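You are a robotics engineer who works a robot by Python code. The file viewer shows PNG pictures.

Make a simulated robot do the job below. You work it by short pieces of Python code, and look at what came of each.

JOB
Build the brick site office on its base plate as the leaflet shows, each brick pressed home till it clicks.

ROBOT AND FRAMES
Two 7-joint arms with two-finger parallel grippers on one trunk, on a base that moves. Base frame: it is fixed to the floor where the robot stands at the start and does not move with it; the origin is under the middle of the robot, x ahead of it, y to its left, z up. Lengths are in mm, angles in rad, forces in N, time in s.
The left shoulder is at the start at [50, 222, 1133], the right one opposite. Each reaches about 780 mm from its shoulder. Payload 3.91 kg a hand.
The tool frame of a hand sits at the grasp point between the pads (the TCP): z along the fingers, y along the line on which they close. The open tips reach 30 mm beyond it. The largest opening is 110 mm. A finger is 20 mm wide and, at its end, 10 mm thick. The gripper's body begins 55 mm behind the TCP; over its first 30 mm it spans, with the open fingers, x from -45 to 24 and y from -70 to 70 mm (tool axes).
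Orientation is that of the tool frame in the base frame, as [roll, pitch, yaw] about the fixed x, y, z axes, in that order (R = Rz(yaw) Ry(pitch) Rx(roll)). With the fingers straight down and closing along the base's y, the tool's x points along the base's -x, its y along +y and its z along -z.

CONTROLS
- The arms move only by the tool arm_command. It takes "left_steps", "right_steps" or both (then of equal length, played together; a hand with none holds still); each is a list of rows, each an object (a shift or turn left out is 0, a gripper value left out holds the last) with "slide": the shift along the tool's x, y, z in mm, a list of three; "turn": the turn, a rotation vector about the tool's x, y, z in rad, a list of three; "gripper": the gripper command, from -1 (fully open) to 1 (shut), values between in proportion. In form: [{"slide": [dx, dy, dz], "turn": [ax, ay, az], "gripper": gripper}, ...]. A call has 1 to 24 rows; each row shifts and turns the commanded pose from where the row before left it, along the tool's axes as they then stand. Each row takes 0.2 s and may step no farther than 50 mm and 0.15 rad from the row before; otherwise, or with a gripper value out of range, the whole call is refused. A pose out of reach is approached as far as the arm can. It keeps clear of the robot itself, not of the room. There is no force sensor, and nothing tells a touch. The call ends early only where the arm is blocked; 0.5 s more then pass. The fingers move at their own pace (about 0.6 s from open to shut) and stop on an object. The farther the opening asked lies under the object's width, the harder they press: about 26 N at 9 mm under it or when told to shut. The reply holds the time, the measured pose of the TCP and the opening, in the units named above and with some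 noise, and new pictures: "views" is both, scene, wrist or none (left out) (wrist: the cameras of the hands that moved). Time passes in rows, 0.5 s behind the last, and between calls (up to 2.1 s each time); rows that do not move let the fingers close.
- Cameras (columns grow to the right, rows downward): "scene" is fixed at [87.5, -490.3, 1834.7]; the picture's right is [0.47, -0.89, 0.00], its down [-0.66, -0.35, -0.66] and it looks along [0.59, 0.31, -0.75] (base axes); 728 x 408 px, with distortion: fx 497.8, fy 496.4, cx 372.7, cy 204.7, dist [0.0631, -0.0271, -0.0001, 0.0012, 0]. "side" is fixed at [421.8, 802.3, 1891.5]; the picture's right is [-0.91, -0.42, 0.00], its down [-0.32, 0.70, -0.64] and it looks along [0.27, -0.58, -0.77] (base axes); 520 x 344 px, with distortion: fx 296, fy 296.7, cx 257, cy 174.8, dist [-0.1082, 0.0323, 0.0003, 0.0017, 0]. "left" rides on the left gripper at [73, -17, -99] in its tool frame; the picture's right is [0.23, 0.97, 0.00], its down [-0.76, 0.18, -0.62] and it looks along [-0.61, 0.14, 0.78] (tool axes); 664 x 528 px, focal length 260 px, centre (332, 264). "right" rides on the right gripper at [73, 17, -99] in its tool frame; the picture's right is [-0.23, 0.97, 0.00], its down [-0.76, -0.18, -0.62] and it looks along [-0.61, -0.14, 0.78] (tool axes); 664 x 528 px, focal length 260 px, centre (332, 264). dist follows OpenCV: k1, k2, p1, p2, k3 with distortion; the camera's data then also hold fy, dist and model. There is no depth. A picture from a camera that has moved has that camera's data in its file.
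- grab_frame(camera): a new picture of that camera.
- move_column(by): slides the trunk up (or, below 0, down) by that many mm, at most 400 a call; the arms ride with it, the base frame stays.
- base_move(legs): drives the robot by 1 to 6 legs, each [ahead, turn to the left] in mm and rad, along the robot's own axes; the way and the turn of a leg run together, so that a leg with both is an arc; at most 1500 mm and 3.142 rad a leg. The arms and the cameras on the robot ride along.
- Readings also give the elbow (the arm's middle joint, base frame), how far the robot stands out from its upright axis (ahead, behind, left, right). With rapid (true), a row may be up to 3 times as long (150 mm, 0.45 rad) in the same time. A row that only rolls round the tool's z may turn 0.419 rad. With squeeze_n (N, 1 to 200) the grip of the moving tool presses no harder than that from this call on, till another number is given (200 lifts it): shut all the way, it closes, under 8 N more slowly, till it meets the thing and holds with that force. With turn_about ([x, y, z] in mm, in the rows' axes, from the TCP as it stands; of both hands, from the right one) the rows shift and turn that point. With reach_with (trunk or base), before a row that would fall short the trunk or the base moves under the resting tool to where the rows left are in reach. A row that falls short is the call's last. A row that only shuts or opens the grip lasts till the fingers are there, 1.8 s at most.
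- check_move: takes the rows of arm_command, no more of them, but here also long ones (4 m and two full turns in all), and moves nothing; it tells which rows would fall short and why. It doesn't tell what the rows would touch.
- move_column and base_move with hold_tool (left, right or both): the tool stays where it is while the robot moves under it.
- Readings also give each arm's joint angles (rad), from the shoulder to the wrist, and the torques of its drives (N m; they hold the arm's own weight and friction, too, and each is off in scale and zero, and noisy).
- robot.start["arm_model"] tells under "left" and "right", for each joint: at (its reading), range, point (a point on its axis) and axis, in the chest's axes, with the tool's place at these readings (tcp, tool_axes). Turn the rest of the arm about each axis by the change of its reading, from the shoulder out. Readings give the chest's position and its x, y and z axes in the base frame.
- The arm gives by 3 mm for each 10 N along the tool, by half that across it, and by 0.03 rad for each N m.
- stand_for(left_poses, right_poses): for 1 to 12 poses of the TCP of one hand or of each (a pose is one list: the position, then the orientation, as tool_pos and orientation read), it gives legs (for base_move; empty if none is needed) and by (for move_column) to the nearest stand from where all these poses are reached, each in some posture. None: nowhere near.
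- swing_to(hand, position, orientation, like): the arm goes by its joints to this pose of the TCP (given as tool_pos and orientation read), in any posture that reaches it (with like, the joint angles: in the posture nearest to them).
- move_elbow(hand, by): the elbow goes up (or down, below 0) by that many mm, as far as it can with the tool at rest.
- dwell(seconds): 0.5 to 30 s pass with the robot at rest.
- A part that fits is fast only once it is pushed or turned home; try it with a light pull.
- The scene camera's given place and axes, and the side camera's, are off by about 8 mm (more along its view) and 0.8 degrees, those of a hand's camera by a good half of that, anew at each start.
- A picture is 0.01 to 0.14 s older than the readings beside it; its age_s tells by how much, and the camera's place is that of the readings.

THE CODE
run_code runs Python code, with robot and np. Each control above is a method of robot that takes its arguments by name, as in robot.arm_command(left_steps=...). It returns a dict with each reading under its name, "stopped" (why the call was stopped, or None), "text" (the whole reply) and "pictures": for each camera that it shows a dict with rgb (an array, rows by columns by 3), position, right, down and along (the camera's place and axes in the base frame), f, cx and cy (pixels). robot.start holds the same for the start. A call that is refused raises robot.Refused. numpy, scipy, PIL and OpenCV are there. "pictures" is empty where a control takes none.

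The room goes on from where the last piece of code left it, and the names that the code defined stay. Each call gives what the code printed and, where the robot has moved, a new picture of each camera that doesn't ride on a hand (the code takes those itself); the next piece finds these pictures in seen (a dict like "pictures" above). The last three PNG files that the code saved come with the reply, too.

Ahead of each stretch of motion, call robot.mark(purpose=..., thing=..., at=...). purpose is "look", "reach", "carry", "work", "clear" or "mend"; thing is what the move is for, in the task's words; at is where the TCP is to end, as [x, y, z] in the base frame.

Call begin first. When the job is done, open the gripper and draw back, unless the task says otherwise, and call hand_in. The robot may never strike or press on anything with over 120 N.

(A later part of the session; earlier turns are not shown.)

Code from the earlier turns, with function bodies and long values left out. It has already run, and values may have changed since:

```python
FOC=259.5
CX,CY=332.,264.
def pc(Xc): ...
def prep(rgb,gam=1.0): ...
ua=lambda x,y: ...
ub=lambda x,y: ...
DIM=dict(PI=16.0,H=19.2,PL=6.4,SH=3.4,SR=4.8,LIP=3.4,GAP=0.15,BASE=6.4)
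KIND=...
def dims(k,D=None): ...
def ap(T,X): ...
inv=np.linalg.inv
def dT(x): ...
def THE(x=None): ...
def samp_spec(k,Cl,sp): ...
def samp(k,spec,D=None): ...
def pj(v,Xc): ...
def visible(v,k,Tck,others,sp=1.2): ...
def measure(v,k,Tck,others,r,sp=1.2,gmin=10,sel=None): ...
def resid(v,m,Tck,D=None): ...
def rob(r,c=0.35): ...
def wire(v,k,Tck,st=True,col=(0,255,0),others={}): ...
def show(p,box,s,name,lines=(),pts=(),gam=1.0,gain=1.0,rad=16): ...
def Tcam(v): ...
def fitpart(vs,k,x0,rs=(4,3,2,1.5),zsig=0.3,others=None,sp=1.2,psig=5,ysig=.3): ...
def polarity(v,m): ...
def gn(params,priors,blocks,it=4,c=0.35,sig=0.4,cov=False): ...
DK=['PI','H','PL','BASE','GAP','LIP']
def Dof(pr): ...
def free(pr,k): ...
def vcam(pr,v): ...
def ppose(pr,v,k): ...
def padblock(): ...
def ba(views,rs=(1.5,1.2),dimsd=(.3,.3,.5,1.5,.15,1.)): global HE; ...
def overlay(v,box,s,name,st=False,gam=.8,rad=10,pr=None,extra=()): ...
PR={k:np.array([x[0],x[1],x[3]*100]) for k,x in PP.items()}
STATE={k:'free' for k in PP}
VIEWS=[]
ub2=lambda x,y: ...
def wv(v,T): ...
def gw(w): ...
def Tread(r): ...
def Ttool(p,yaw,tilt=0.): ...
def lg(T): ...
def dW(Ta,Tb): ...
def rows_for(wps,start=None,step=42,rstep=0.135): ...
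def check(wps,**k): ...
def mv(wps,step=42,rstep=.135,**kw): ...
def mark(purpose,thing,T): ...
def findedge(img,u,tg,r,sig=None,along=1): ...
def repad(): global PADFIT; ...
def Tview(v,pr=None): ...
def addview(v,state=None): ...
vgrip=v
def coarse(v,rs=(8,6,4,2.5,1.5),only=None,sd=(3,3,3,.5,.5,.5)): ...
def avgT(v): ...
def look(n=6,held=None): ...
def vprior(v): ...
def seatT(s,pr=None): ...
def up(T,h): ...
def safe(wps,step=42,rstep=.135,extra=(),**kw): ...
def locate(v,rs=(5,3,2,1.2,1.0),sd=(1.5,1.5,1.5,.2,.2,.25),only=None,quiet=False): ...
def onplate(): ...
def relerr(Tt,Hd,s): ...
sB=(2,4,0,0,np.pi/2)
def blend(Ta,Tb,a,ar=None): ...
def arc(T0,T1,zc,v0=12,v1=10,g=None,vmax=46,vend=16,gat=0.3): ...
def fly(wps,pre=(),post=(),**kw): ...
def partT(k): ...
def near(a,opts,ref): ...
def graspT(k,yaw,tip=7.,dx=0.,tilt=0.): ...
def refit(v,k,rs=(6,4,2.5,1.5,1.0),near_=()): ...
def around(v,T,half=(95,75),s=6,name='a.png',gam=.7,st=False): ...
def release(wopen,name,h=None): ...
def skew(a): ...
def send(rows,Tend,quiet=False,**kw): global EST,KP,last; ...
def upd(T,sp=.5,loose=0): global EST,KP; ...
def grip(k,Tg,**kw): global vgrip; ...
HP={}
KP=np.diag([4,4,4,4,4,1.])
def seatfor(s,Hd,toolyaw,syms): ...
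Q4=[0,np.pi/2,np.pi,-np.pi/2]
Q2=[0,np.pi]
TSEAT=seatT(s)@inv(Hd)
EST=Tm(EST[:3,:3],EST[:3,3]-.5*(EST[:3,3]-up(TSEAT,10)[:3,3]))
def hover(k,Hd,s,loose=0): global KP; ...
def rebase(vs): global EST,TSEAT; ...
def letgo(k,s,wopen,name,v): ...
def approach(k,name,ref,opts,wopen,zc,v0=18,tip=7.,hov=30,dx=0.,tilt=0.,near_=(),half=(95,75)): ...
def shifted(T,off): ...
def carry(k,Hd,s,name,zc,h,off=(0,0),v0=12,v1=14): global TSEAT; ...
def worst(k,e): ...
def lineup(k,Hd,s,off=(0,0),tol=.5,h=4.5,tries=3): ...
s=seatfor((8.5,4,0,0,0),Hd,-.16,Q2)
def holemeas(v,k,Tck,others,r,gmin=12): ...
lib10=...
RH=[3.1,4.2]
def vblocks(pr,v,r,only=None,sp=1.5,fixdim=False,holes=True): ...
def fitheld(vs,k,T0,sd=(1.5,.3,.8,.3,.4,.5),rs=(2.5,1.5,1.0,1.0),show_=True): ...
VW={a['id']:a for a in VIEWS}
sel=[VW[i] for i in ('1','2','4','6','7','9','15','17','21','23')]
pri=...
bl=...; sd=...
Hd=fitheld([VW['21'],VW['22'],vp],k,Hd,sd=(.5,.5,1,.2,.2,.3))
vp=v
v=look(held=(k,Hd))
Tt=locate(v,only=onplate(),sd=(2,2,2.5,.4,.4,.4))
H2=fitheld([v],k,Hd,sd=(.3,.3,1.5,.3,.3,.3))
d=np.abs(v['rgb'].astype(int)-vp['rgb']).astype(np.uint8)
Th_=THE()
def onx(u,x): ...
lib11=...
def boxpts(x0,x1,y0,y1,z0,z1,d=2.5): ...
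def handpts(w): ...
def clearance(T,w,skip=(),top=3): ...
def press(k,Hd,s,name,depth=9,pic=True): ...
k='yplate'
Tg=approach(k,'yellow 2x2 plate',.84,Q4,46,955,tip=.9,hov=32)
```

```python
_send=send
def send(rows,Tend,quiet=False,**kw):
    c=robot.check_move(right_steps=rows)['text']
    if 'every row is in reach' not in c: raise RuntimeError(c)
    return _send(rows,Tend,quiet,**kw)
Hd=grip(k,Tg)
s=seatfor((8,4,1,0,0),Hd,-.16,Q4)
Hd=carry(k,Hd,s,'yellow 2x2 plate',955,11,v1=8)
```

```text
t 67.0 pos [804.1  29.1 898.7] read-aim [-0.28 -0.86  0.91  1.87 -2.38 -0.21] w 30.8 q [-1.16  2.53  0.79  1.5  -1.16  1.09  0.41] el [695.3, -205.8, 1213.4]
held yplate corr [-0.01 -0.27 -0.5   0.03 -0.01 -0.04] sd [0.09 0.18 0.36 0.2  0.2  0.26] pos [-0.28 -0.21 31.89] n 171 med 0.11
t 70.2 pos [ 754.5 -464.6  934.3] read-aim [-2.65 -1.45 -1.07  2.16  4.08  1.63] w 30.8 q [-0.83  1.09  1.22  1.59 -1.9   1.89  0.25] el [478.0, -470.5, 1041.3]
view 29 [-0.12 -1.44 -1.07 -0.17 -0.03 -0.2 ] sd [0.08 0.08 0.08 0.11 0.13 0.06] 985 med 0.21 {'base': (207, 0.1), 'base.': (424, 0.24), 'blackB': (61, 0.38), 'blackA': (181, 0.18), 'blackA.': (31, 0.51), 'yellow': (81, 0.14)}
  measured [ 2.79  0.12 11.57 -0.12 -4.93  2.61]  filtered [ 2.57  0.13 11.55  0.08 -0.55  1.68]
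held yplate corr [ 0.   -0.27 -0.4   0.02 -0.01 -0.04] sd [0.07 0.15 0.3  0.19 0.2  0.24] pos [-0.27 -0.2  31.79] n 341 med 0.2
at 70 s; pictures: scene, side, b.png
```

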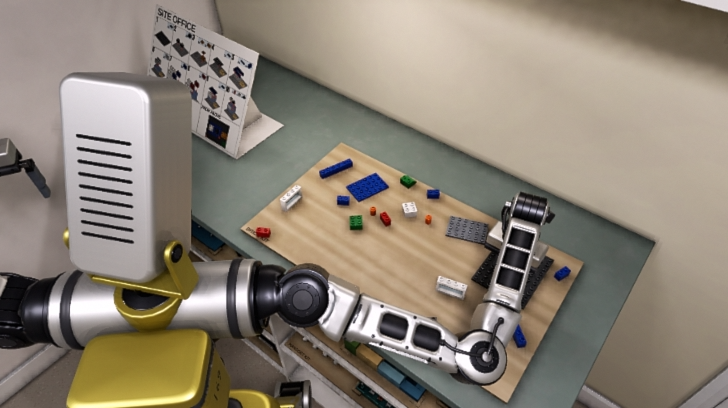

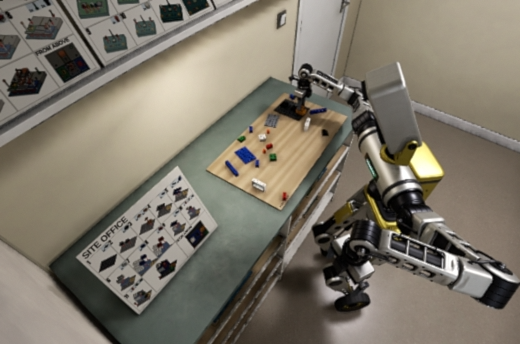

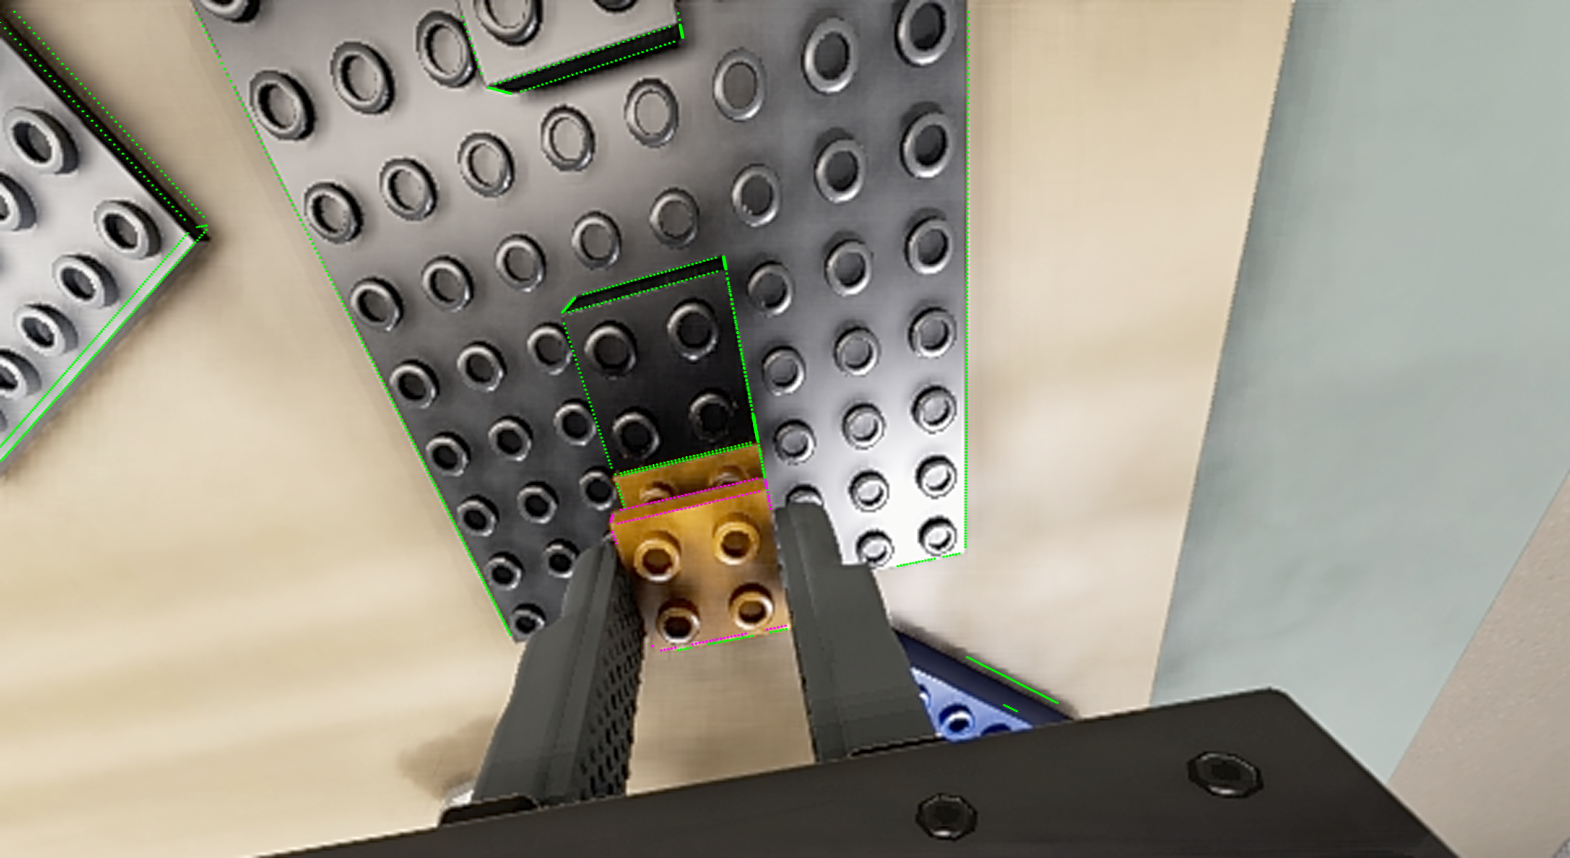

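```python
ok=lineup(k,Hd,s,h=4.8); print(ok)
if ok: v,Tt=press(k,Hd,s,'yellow 2x2 plate',depth=9)
```

```text
t 70.6 pos [ 757.1 -464.5  928.5] read-aim [-0.05 -1.36 -0.57 -0.01  4.52  1.63] w 30.9 q [-0.83  1.09  1.2   1.58 -1.9   1.87  0.25] el [480.4, -469.1, 1043.1]
view 30 [-1.48 -1.05 -0.06 -0.03 -0.25 -0.12] sd [0.07 0.08 0.08 0.11 0.12 0.06] 963 med 0.22 {'base': (205, 0.11), 'base.': (427, 0.26), 'blackB': (65, 0.37), 'blackA': (171, 0.22), 'blackA.': (31, 0.34), 'yellow': (64, 0.14)}
  measured [ 0.86  0.33  5.01  0.8  -6.95  2.94]  filtered [ 0.52  0.24  4.96  0.09 -0.73  1.18]
t 71.2 pos [ 757.4 -462.8  927.4] read-aim [ 0.25  0.34 -1.07  4.14 -2.24 -5.35] w 30.8 q [-0.83  1.09  1.19  1.58 -1.9   1.86  0.26] el [480.5, -472.9, 1042.2]
view 31 [-0.55  0.31 -0.28 -0.07 -0.12 -0.34] sd [0.06 0.08 0.07 0.11 0.12 0.06] 988 med 0.24 {'base': (203, 0.11), 'base.': (437, 0.24), 'blackB': (69, 0.52), 'blackA': (173, 0.28), 'blackA.': (38, 0.44), 'yellow': (68, 0.19)}
  measured [-0.18 -0.01  3.71 -3.45 -0.58 -1.73]  filtered [-0.15  0.07  3.83 -0.29 -0.05 -0.5 ]
True
t 72.6 pos [ 758.7 -462.9  924.2] read-aim [ 1.55  0.24  8.93  0.04 -2.58 -3.37] w 30.8 q [-0.83  1.09  1.18  1.57 -1.9   1.85  0.26] el [479.0, -471.0, 1040.1]
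view 32 [-1.29  0.26 -0.54 -0.12 -0.17 -0.46] sd [0.06 0.08 0.07 0.12 0.13 0.06] 998 med 0.24 {'base': (203, 0.13), 'base.': (438, 0.25), 'blackB': (65, 0.69), 'blackA': (162, 0.2), 'blackA.': (37, 0.37), 'yellow': (69, 0.35), 'yellow.': (24, 0.17)}
  by the old grip [-0.23  0.    0.45  0.55  0.19  0.5 ]
held yplate corr [-0.01  0.03  0.03  0.06  0.01  0.02] sd [0.09 0.19 0.37 0.29 0.29 0.27] pos [-0.24 -0.21 31.76] n 171 med 0.23
  refitted [-0.26 -0.01  0.47  0.47  0.81  0.7 ]
at 73 s; pictures: scene, side, a.png
```

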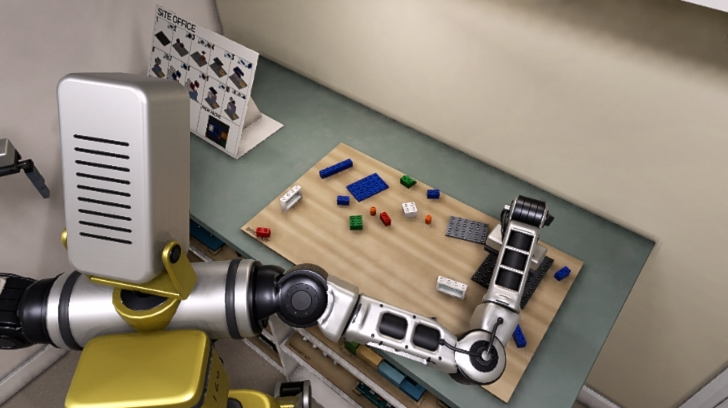

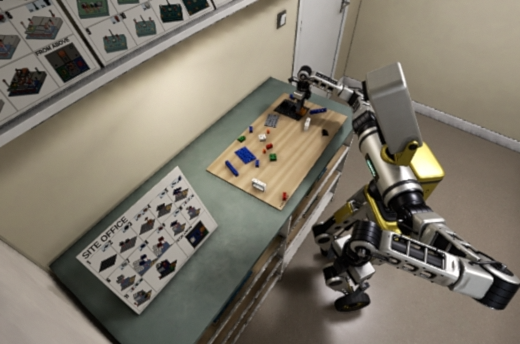

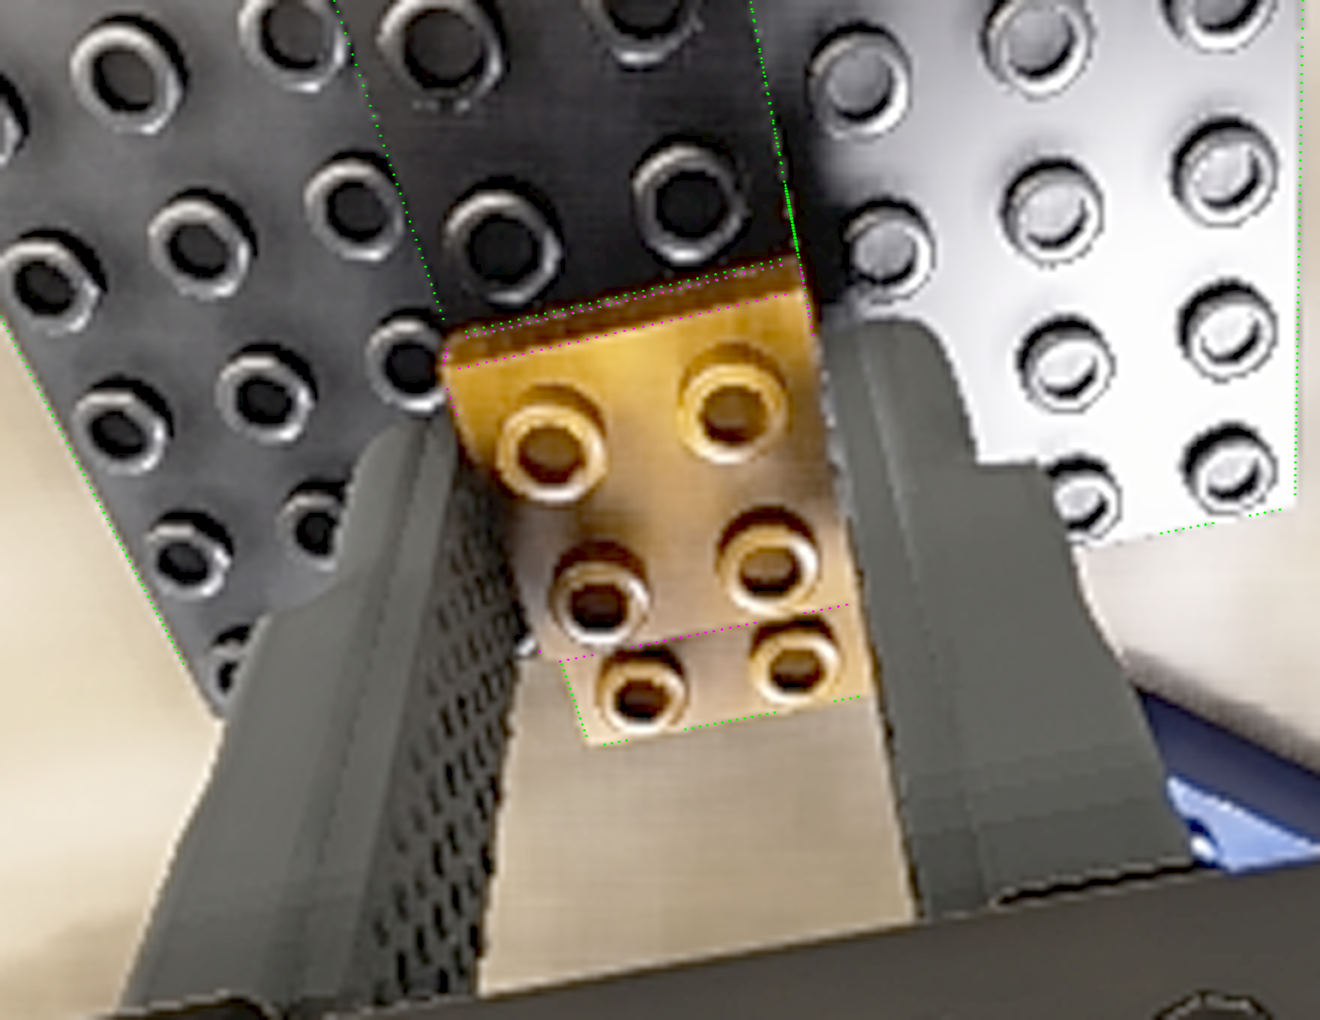

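```python
lib12=r'''
def gap(Tt,H,s):
    """height over the seat, given that the studs hold the part in place sideways"""
    Tb=Tt@H; Ts=seatT(s); c=(Tt@THE())[:3,3]; top=Tb[:3,3]+[0,0,dims(KK[0])[3]]; d=top-c; e=Tb[:3,3]-Ts[:3,3]
    a=-(e[:2]@d[:2])/(d[:2]@d[:2]); return round(float(e[2]+a*d[2]),2)
KK=['']
def press(k,Hd,s,name,depth=9,pic=True,half=(110,85)):
    mark('work',name,TSEAT); KK[0]=k
    safe(([(up(TSEAT,1),None,1.8)] if relerr(EST,Hd,s)[2]>1.5 else [])+[(up(TSEAT,-depth),None,3)])
    v=look(held=(k,Hd)); Tt=locate(v,only=onplate(),sd=(2,2,2.5,.3,.3,.4)); print('  by the old grip',relerr(Tt,Hd,s),'gap',gap(Tt,Hd,s))
    H2=fitheld([v],k,Hd,sd=(.3,.3,1.5,.5,.5,.3)); print('  refitted',relerr(Tt,H2,s),'gap',gap(Tt,H2,s))
    if pic: around(v,Tt@Hd,half=half,s=660/half[0],gam=.55)
    return v,Tt
def heights(v,ks=None):
    """fit each placed part's height and tilt in this view, sideways held by its studs"""
    ci=inv(vcam(PR,v)); Ts={k:ci@ppose(PR,v,k) for k in v['state']}; oth=dict(Ts)
    if 'held' in v: oth[v['held'][0]]=inv(THE())@v['held'][1]
    for k,s in v['state'].items():
        if s=='free' or (ks and k not in ks): continue
        pr={'h':np.zeros(6)}; bl=[]
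        for r in (3,2,1.2,1.2):
            T=Ts[k]@dT(pr['h']); o=dict(oth); o[k]=T
            ms=[(measure(v,k,T,o,r,sp=.8),.4)]+([(holemeas(v,k,T,o,r),.5)] if r<1.3 else [])
            bl=[(['h'],lambda pr,m=m:resid(v,m,Ts[k]@dT(pr['h'])),m['w']*w) for m,w in ms if m]
            if bl: sd=gn(pr,{'h':(np.zeros(6),[.05,.05,2,.6,.6,.1])},bl,it=3,c=r/4)
        if bl: print('   ',k,'dz',pr['h'][2].round(2),'+-',sd['h'][2].round(2),'tilt',(pr['h'][3:5]*10).round(1),'n',sum(len(b[2]) for b in bl))
'''
open('lib12.py','w').write(lib12); exec(lib12)
KK[0]=k; print(gap(Tt,Hd,s)); heights(v); heights(VW['17'])
letgo(k,s,42,'yellow 2x2 plate',v)
k='grey'; print(PR[k]); clearance(graspT(k,near(PR[k][2]/100,Q2,-1.3),1),78,skip=[k])
```

```text
0.05
    blackB dz 1.15 +- 0.81 tilt [-4.2  0.1] n 98
    blackA dz 0.3 +- 0.29 tilt [ 0.5 -0.8] n 282
    yellow dz -0.1 +- 0.2 tilt [ 0.5 -6. ] n 129
    blackB dz 0.09 +- 0.17 tilt [ 0.6 -2.6] n 258
plate [ 805.31 -470.6   297.78] shift [ 0.96  0.13 -0.41 -3.98]
[ 868.2  -338.22 -138.44]
[('fingers', [(50.0, 'base'), (83.1, 'blue2a'), (86.2, 'orB')]), ('body', [(75.5, 'orB'), (77.3, 'blue2a'), (81.6, 'base')]), ('camera', [(85.5, 'blackB'), (92.3, 'blackA'), (102.6, 'base')])]
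at 74 s; pictures: scene, side
```

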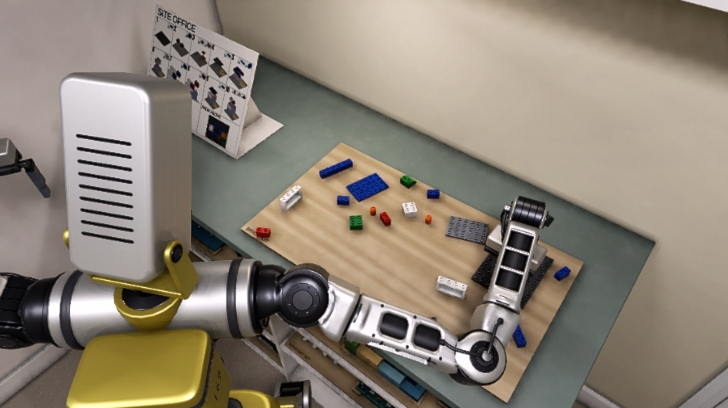

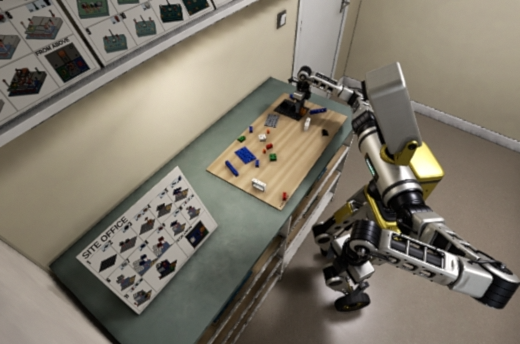

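```python
Tg=approach(k,'grey 4x6 plate',-1.3,Q2,80,950,v0=14,tip=.7,hov=30,half=(130,105))
```

```text
yaw -1.3843771028057956
t 76.7 pos [ 868.5 -338.9  928.4] read-aim [ 0.3  -0.68  0.81 -3.24  1.02 -5.63] w 80.0 q [-0.79  1.66  0.68  1.35 -1.49  1.48  1.77] el [597.5, -428.8, 1143.6]
refit grey [ 867.66 -336.86 -138.46] moved [-0.54  1.35 -0.03] view [ 0.06 -0.01 -0.03  0.06 -0.06  0.  ] {'grey': (354, 0.16), 'grey.': (287, 0.18)}
at 77 s; pictures: scene, side, c.png
```

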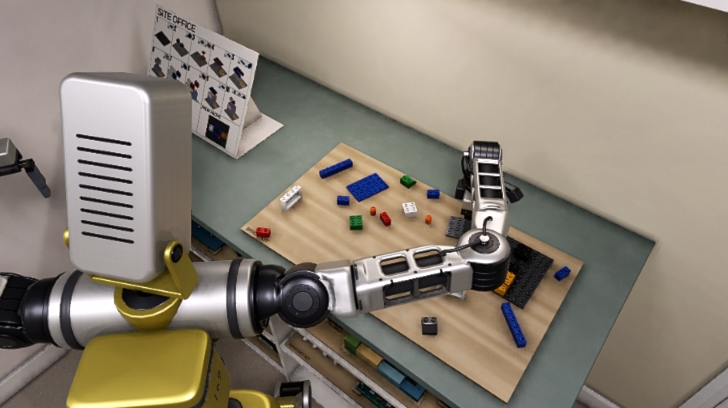

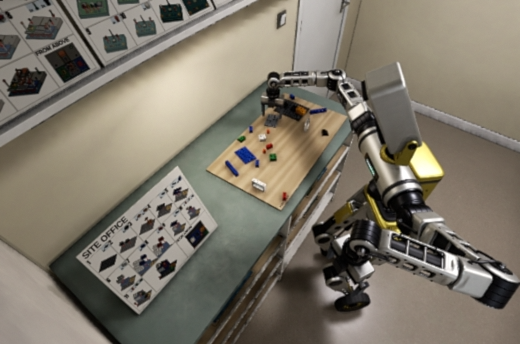

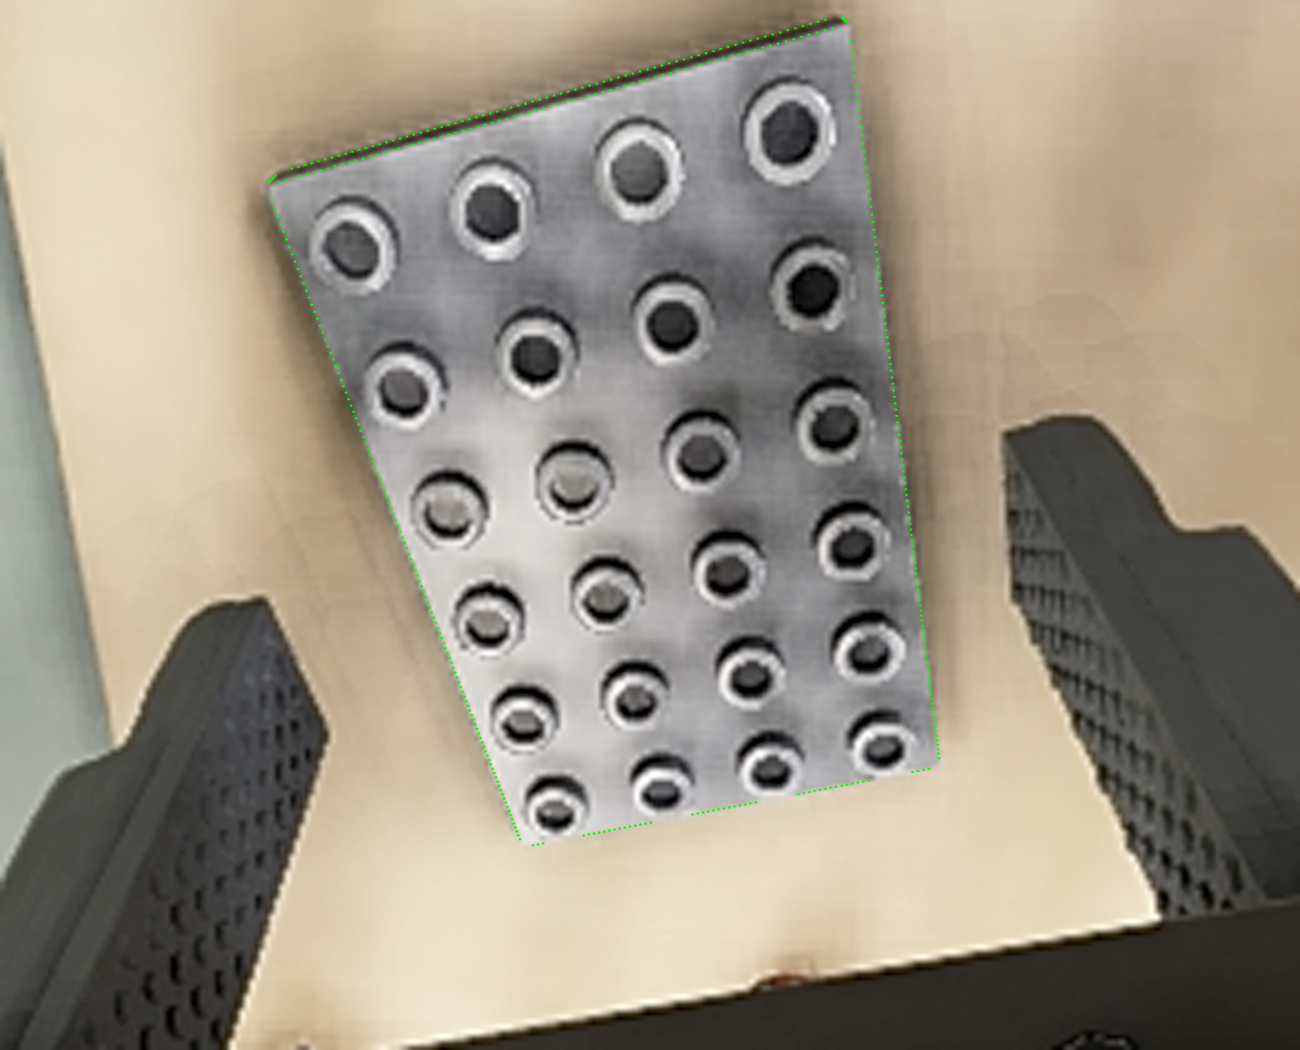

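```python
Hd=grip(k,Tg)
s=seatfor((4,4,1,0,0),Hd,-.16,Q2)
Hd=carry(k,Hd,s,'grey 4x6 plate',955,16,off=(-1.2,0),v0=14,v1=5)
```

```text
t 78.7 pos [ 869.  -337.4  898.5] read-aim [ 1.34 -0.54  0.91  0.69  1.75  0.65] w 62.8 q [-0.84  1.67  0.63  1.35 -1.46  1.37  1.77] el [600.1, -423.5, 1140.9]
held grey corr [-0.31  0.03 -0.05 -0.09 -0.05 -0.1 ] sd [0.05 0.04 0.1  0.17 0.15 0.09] pos [-0.31 -0.23 31.99] n 657 med 0.2
t 81.2 pos [ 820.7 -475.2  939.1] read-aim [-1.87 -1.48 -1.37  0.05  2.05 -2.19] w 62.8 q [-0.6   1.31  0.94  1.25 -1.89  1.8   0.17] el [539.4, -455.7, 1069.5]
view 35 [-0.12 -0.37  0.5   0.11  0.26 -0.24] sd [0.1  0.13 0.11 0.16 0.15 0.06] 645 med 0.27 {'base': (359, 0.16), 'base.': (186, 0.47), 'blackB': (79, 0.68), 'yellow': (9, 0.59), 'yplate': (12, 0.36)}
  measured [ 0.22  1.01 13.9  -0.94 -0.27  0.69]  filtered [ 0.1   0.95 14.15 -0.22 -0.09  0.42]
held grey corr [-0.31  0.04 -0.05 -0.11 -0.07 -0.07] sd [0.04 0.03 0.07 0.16 0.13 0.07] pos [-0.31 -0.24 31.99] n 1313 med 0.2
at 81 s; pictures: scene, side, b.png
```

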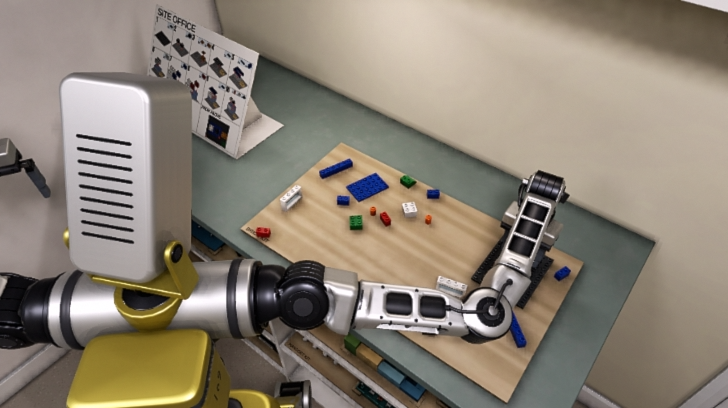

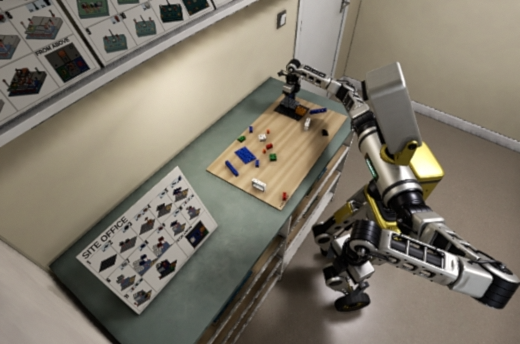

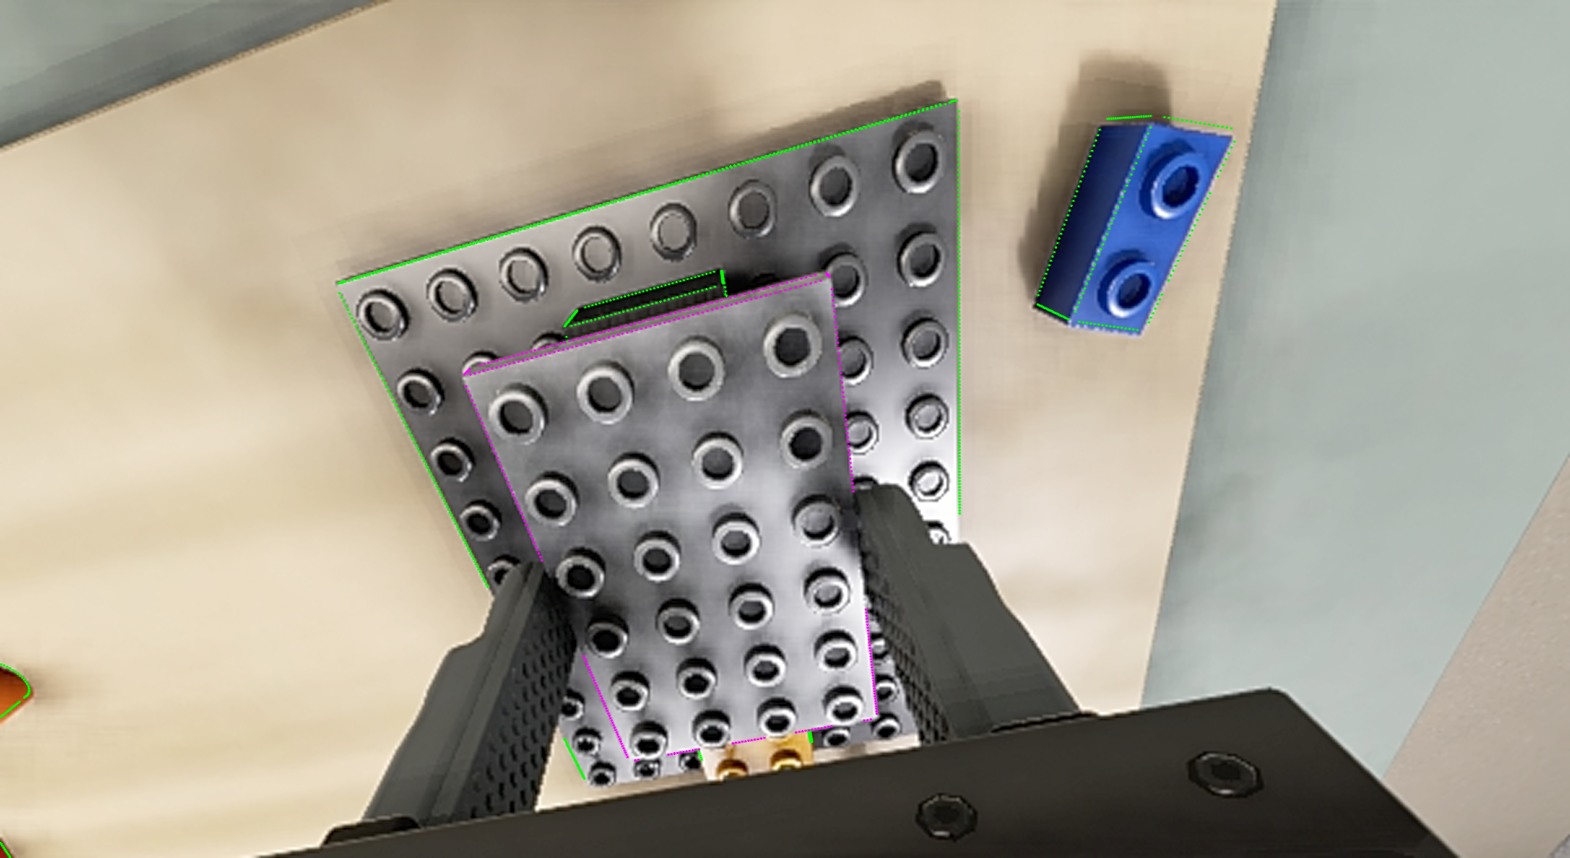

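```python
overlay(v,(180,25,440,150),6,'a.png',gam=.7,st=True,rad=12)
bl=vblocks(PR,v,1.2,only=onplate(),fixdim=True,sp=1.2)
show(v,(180,25,440,150),6,'b.png',pts=[(b[1].m['e'],(255,0,0) if b[1].m['k'][-1]=='.' else (0,255,0)) for b in bl],gam=.7,rad=12)
```

```text
at 81 s; pictures: a.png, b.png
```

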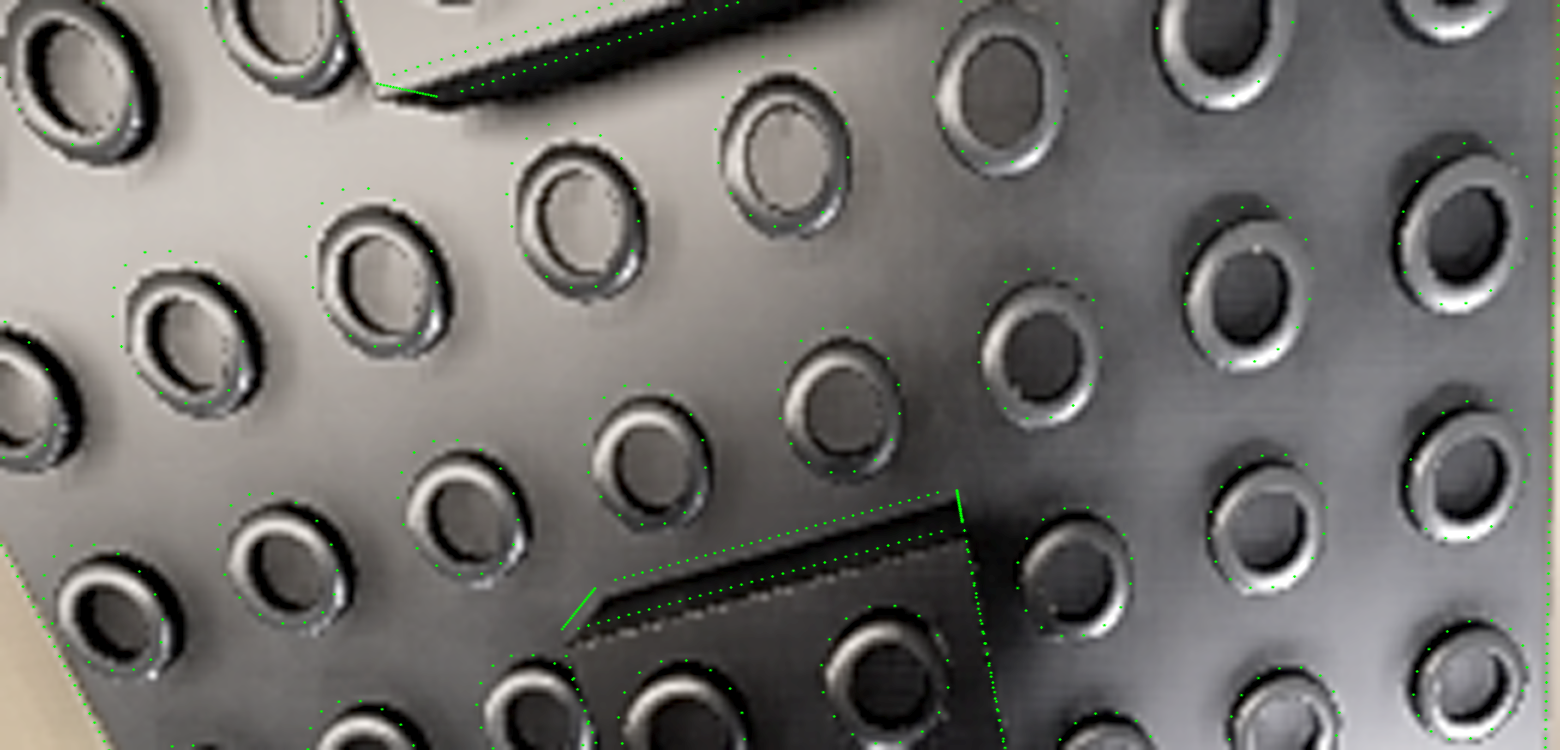

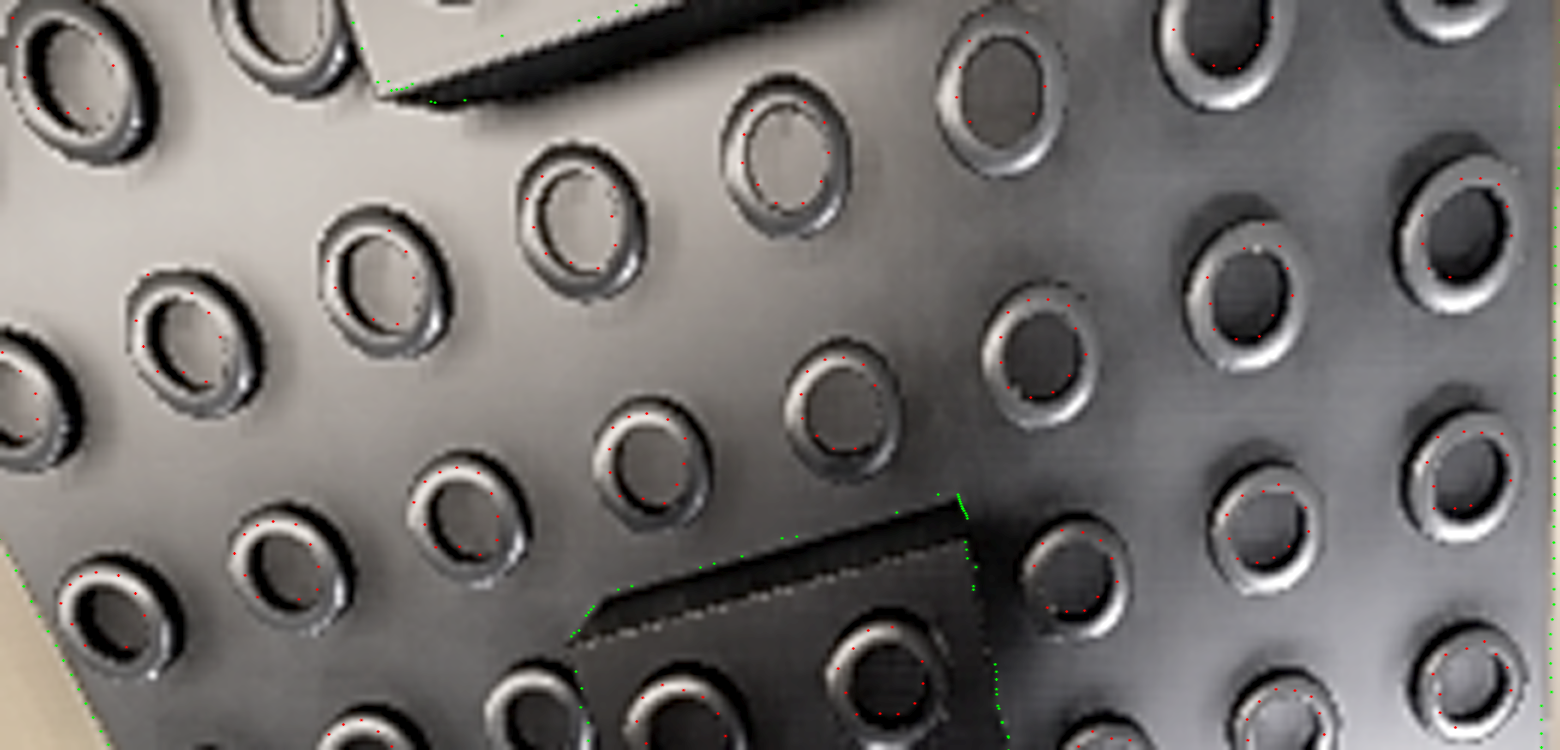

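```python
v=VIEWS[-1]
overlay(v,(180,25,440,150),6,'a.png',gam=.7,st=True,rad=12)
bl=vblocks(PR,v,1.2,only=onplate(),fixdim=True,sp=1.2)
show(v,(180,25,440,150),6,'b.png',pts=[(b[1].m['e'],(255,0,0) if b[1].m['k'][-1]=='.' else (0,255,0)) for b in bl],gam=.7,rad=12)
```

```text
at 81 s; pictures: a.png, b.png
```

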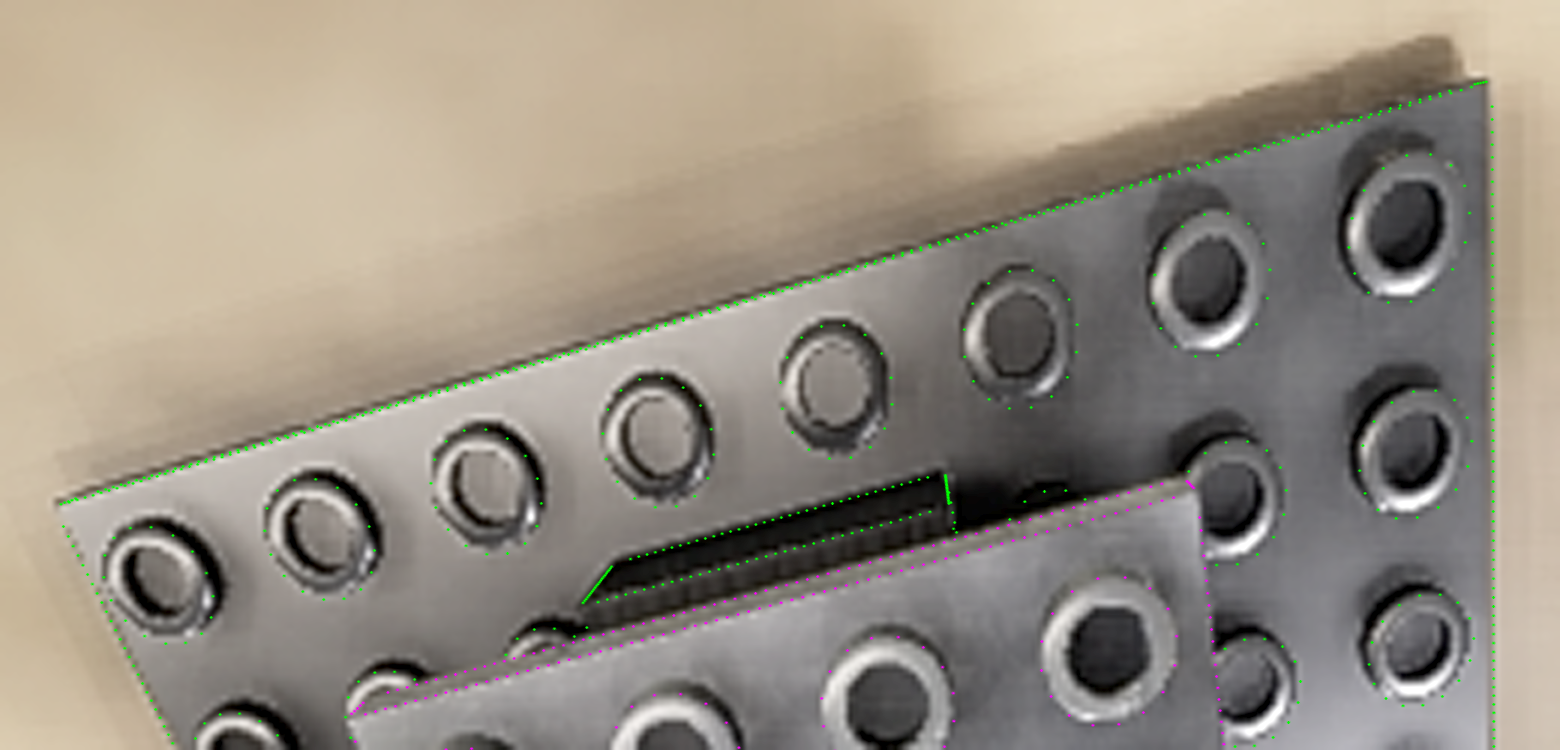

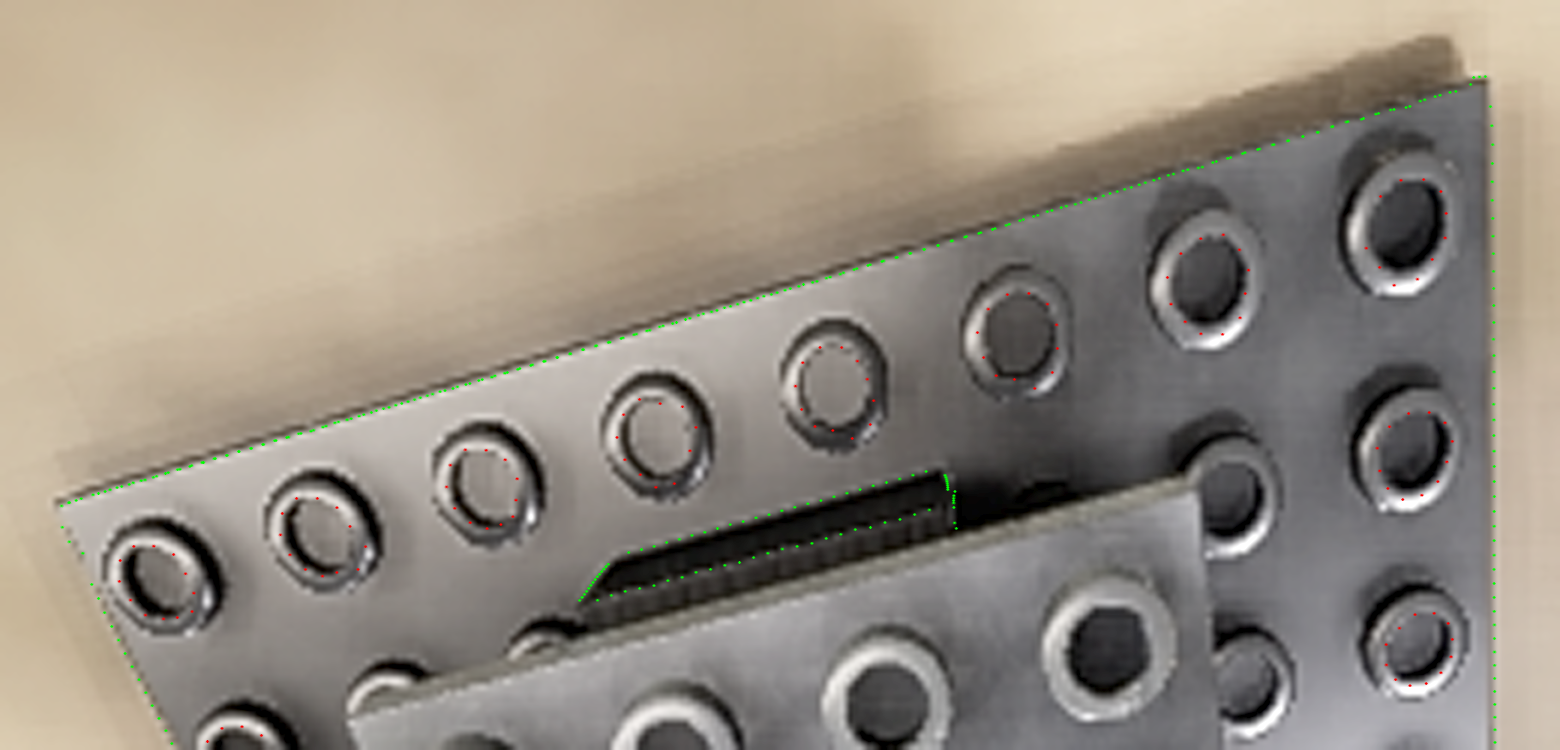

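```python
lib13=r'''
def measure(v,k,Tck,others,r,sp=1.2,gmin=10,sel=None):
    spec=visible(v,k,Tck,others,sp)
    if not len(spec): return None
    if 'img' not in v: v['img']=prep(v['rgb'])
    X,Dd=samp(k,spec); u=pj(v,ap(Tck,X)); tg=pj(v,ap(Tck,X+.3*Dd))-u; tg/=np.linalg.norm(tg,axis=1)[:,None]+1e-9
    e,n,g,d=findedge(v['img'],u,tg,r); ok=g>gmin
    t,a,b,h=dims(k)
    if t=='box' and 'Tt' in v and r<2.6:
        Cl=inv(Tck)[:3,3]; X2=X.copy(); hor=np.abs(Dd[:,2])<.1; alx=np.abs(Dd[:,0])>.9
        X2[:,2]=h-X[:,2]; sep=np.abs(((pj(v,ap(Tck,X2))-u)*n).sum(1))
        facing=np.where(alx,Cl[1]*np.sign(X[:,1])>b,Cl[0]*np.sign(X[:,0])>a)
        ok&=~(hor&facing&(sep>.25)&(sep<2.5))
    if not ok.any(): return None
    return dict(k=k,spec=spec[ok],e=e[ok],n=n[ok],g=g[ok],X=X[ok],w=np.clip(g[ok]/40,0.3,1))
'''
open('lib13.py','w').write(lib13); exec(lib13)
Tt=locate(v,only=onplate(),sd=(2,2,1.5,.2,.2,.4)); Hd=fitheld([v,vgrip],k,*HP[k]); TSEAT=seatT(s)@inv(Hd); print(relerr(Tt,Hd,s))
KP[:3,:3]+=np.eye(3); upd(Tt,.35); print(relerr(EST,Hd,s))
ok=lineup(k,Hd,s,off=(-.8,0),h=4.8); print(ok)
```

```text
view 35 [-0.22 -0.27  0.39  0.12 -0.18 -0.38] sd [0.1  0.12 0.12 0.15 0.16 0.08] 425 med 0.2 {'base': (151, 0.16), 'base.': (188, 0.25), 'blackB': (74, 0.19), 'yplate': (12, 0.13)}
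held grey corr [-0.31  0.04 -0.05 -0.11 -0.07 -0.07] sd [0.04 0.03 0.07 0.16 0.13 0.07] pos [-0.31 -0.24 31.99] n 1313 med 0.2
[ 0.46  1.1  14.02 -0.84 -4.44  2.25]
[ 0.31  1.11 14.03 -0.08 -0.24  1.27]
t 81.8 pos [ 823.  -473.2  929.7] read-aim [ 0.82  0.47  0.42 -0.19  1.87 -3.96] w 62.8 q [-0.6   1.31  0.91  1.24 -1.87  1.77  0.17] el [539.4, -455.7, 1069.5]
view 36 [-0.36 -0.46 -1.01  0.03 -0.1  -0.36] sd [0.1  0.11 0.11 0.16 0.17 0.08] 419 med 0.19 {'base': (143, 0.14), 'base.': (223, 0.24), 'blackB': (40, 0.1), 'yplate': (13, 0.09)}
  measured [-1.66 -0.81  6.6  -0.49 -3.36  1.05]  filtered [-1.54 -0.61  6.2  -0.05 -0.23  0.3 ]
t 82.5 pos [ 822.8 -473.2  928.3] read-aim [ 1.41  0.34 -0.38  0.47 -0.26 -0.96] w 62.8 q [-0.6   1.3   0.91  1.24 -1.88  1.77  0.17] el [538.5, -454.4, 1066.2]
view 37 [-0.26 -0.21  0.28  0.09 -0.1  -0.24] sd [0.09 0.11 0.1  0.15 0.17 0.07] 405 med 0.15 {'base': (141, 0.11), 'base.': (199, 0.22), 'blackB': (45, 0.09), 'yellow': (9, 0.13), 'yplate': (11, 0.08)}
  measured [-1.05 -0.35  4.05 -0.08 -1.16  1.24]  filtered [-0.83 -0.27  4.09 -0.01 -0.07  0.28]
t 83.1 pos [ 821.5 -474.   928.2] read-aim [ 0.11 -0.46 -0.48  0.8   1.71 -2.96] w 62.8 q [-0.6   1.29  0.92  1.25 -1.88  1.77  0.17] el [536.7, -454.9, 1065.5]
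view 38 [-0.38 -0.75 -0.4   0.02 -0.15 -0.45] sd [0.1  0.11 0.11 0.15 0.17 0.08] 445 med 0.19 {'base': (139, 0.15), 'base.': (211, 0.2), 'blackB': (75, 0.25), 'yellow': (8, 0.11), 'yplate': (12, 0.15)}
  measured [ 0.04  0.    3.49 -0.44 -1.96  1.46]  filtered [-0.01  0.01  3.66 -0.03 -0.13  0.27]
True
at 83 s; pictures: scene, side
```

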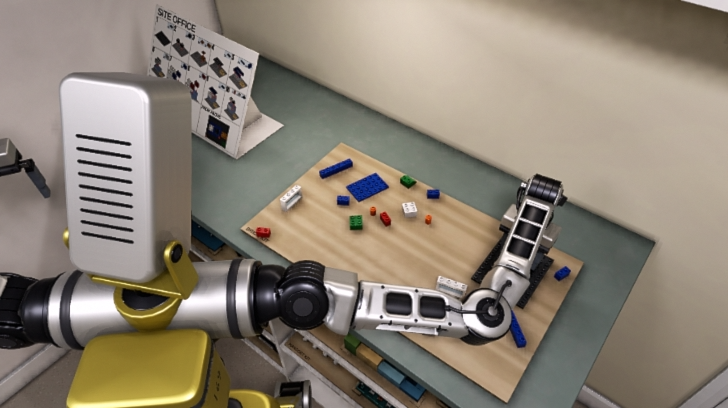

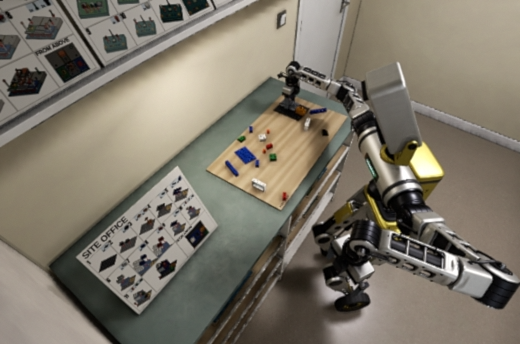

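```python
v,Tt=press(k,Hd,s,'grey 4x6 plate',depth=13,half=(150,125))
```

```text
t 84.6 pos [ 821.2 -473.5  923.3] read-aim [-0.19  0.04 11.82 -5.3  -3.37 -0.96] w 62.9 q [-0.6   1.3   0.89  1.24 -1.88  1.75  0.17] el [536.7, -454.9, 1065.5]
view 39 [-0.62  0.28  0.37  0.18 -0.11 -0.17] sd [0.08 0.12 0.1  0.18 0.17 0.08] 439 med 0.16 {'base': (137, 0.13), 'base.': (200, 0.24), 'blackB': (71, 0.1), 'yellow': (8, 0.06), 'yplate': (23, 0.16)}
  by the old grip [ 0.07 -0.04 -0.36  3.37  3.18  0.8 ] gap -0.22
held grey corr [-0.   -0.04  0.1   0.07  0.01  0.08] sd [0.05 0.04 0.1  0.28 0.21 0.09] pos [-0.31 -0.2  31.89] n 655 med 0.14
  refitted [ 0.08 -0.   -0.26  2.71  3.04  1.59] gap -0.12
at 85 s; pictures: scene, side, a.png
```

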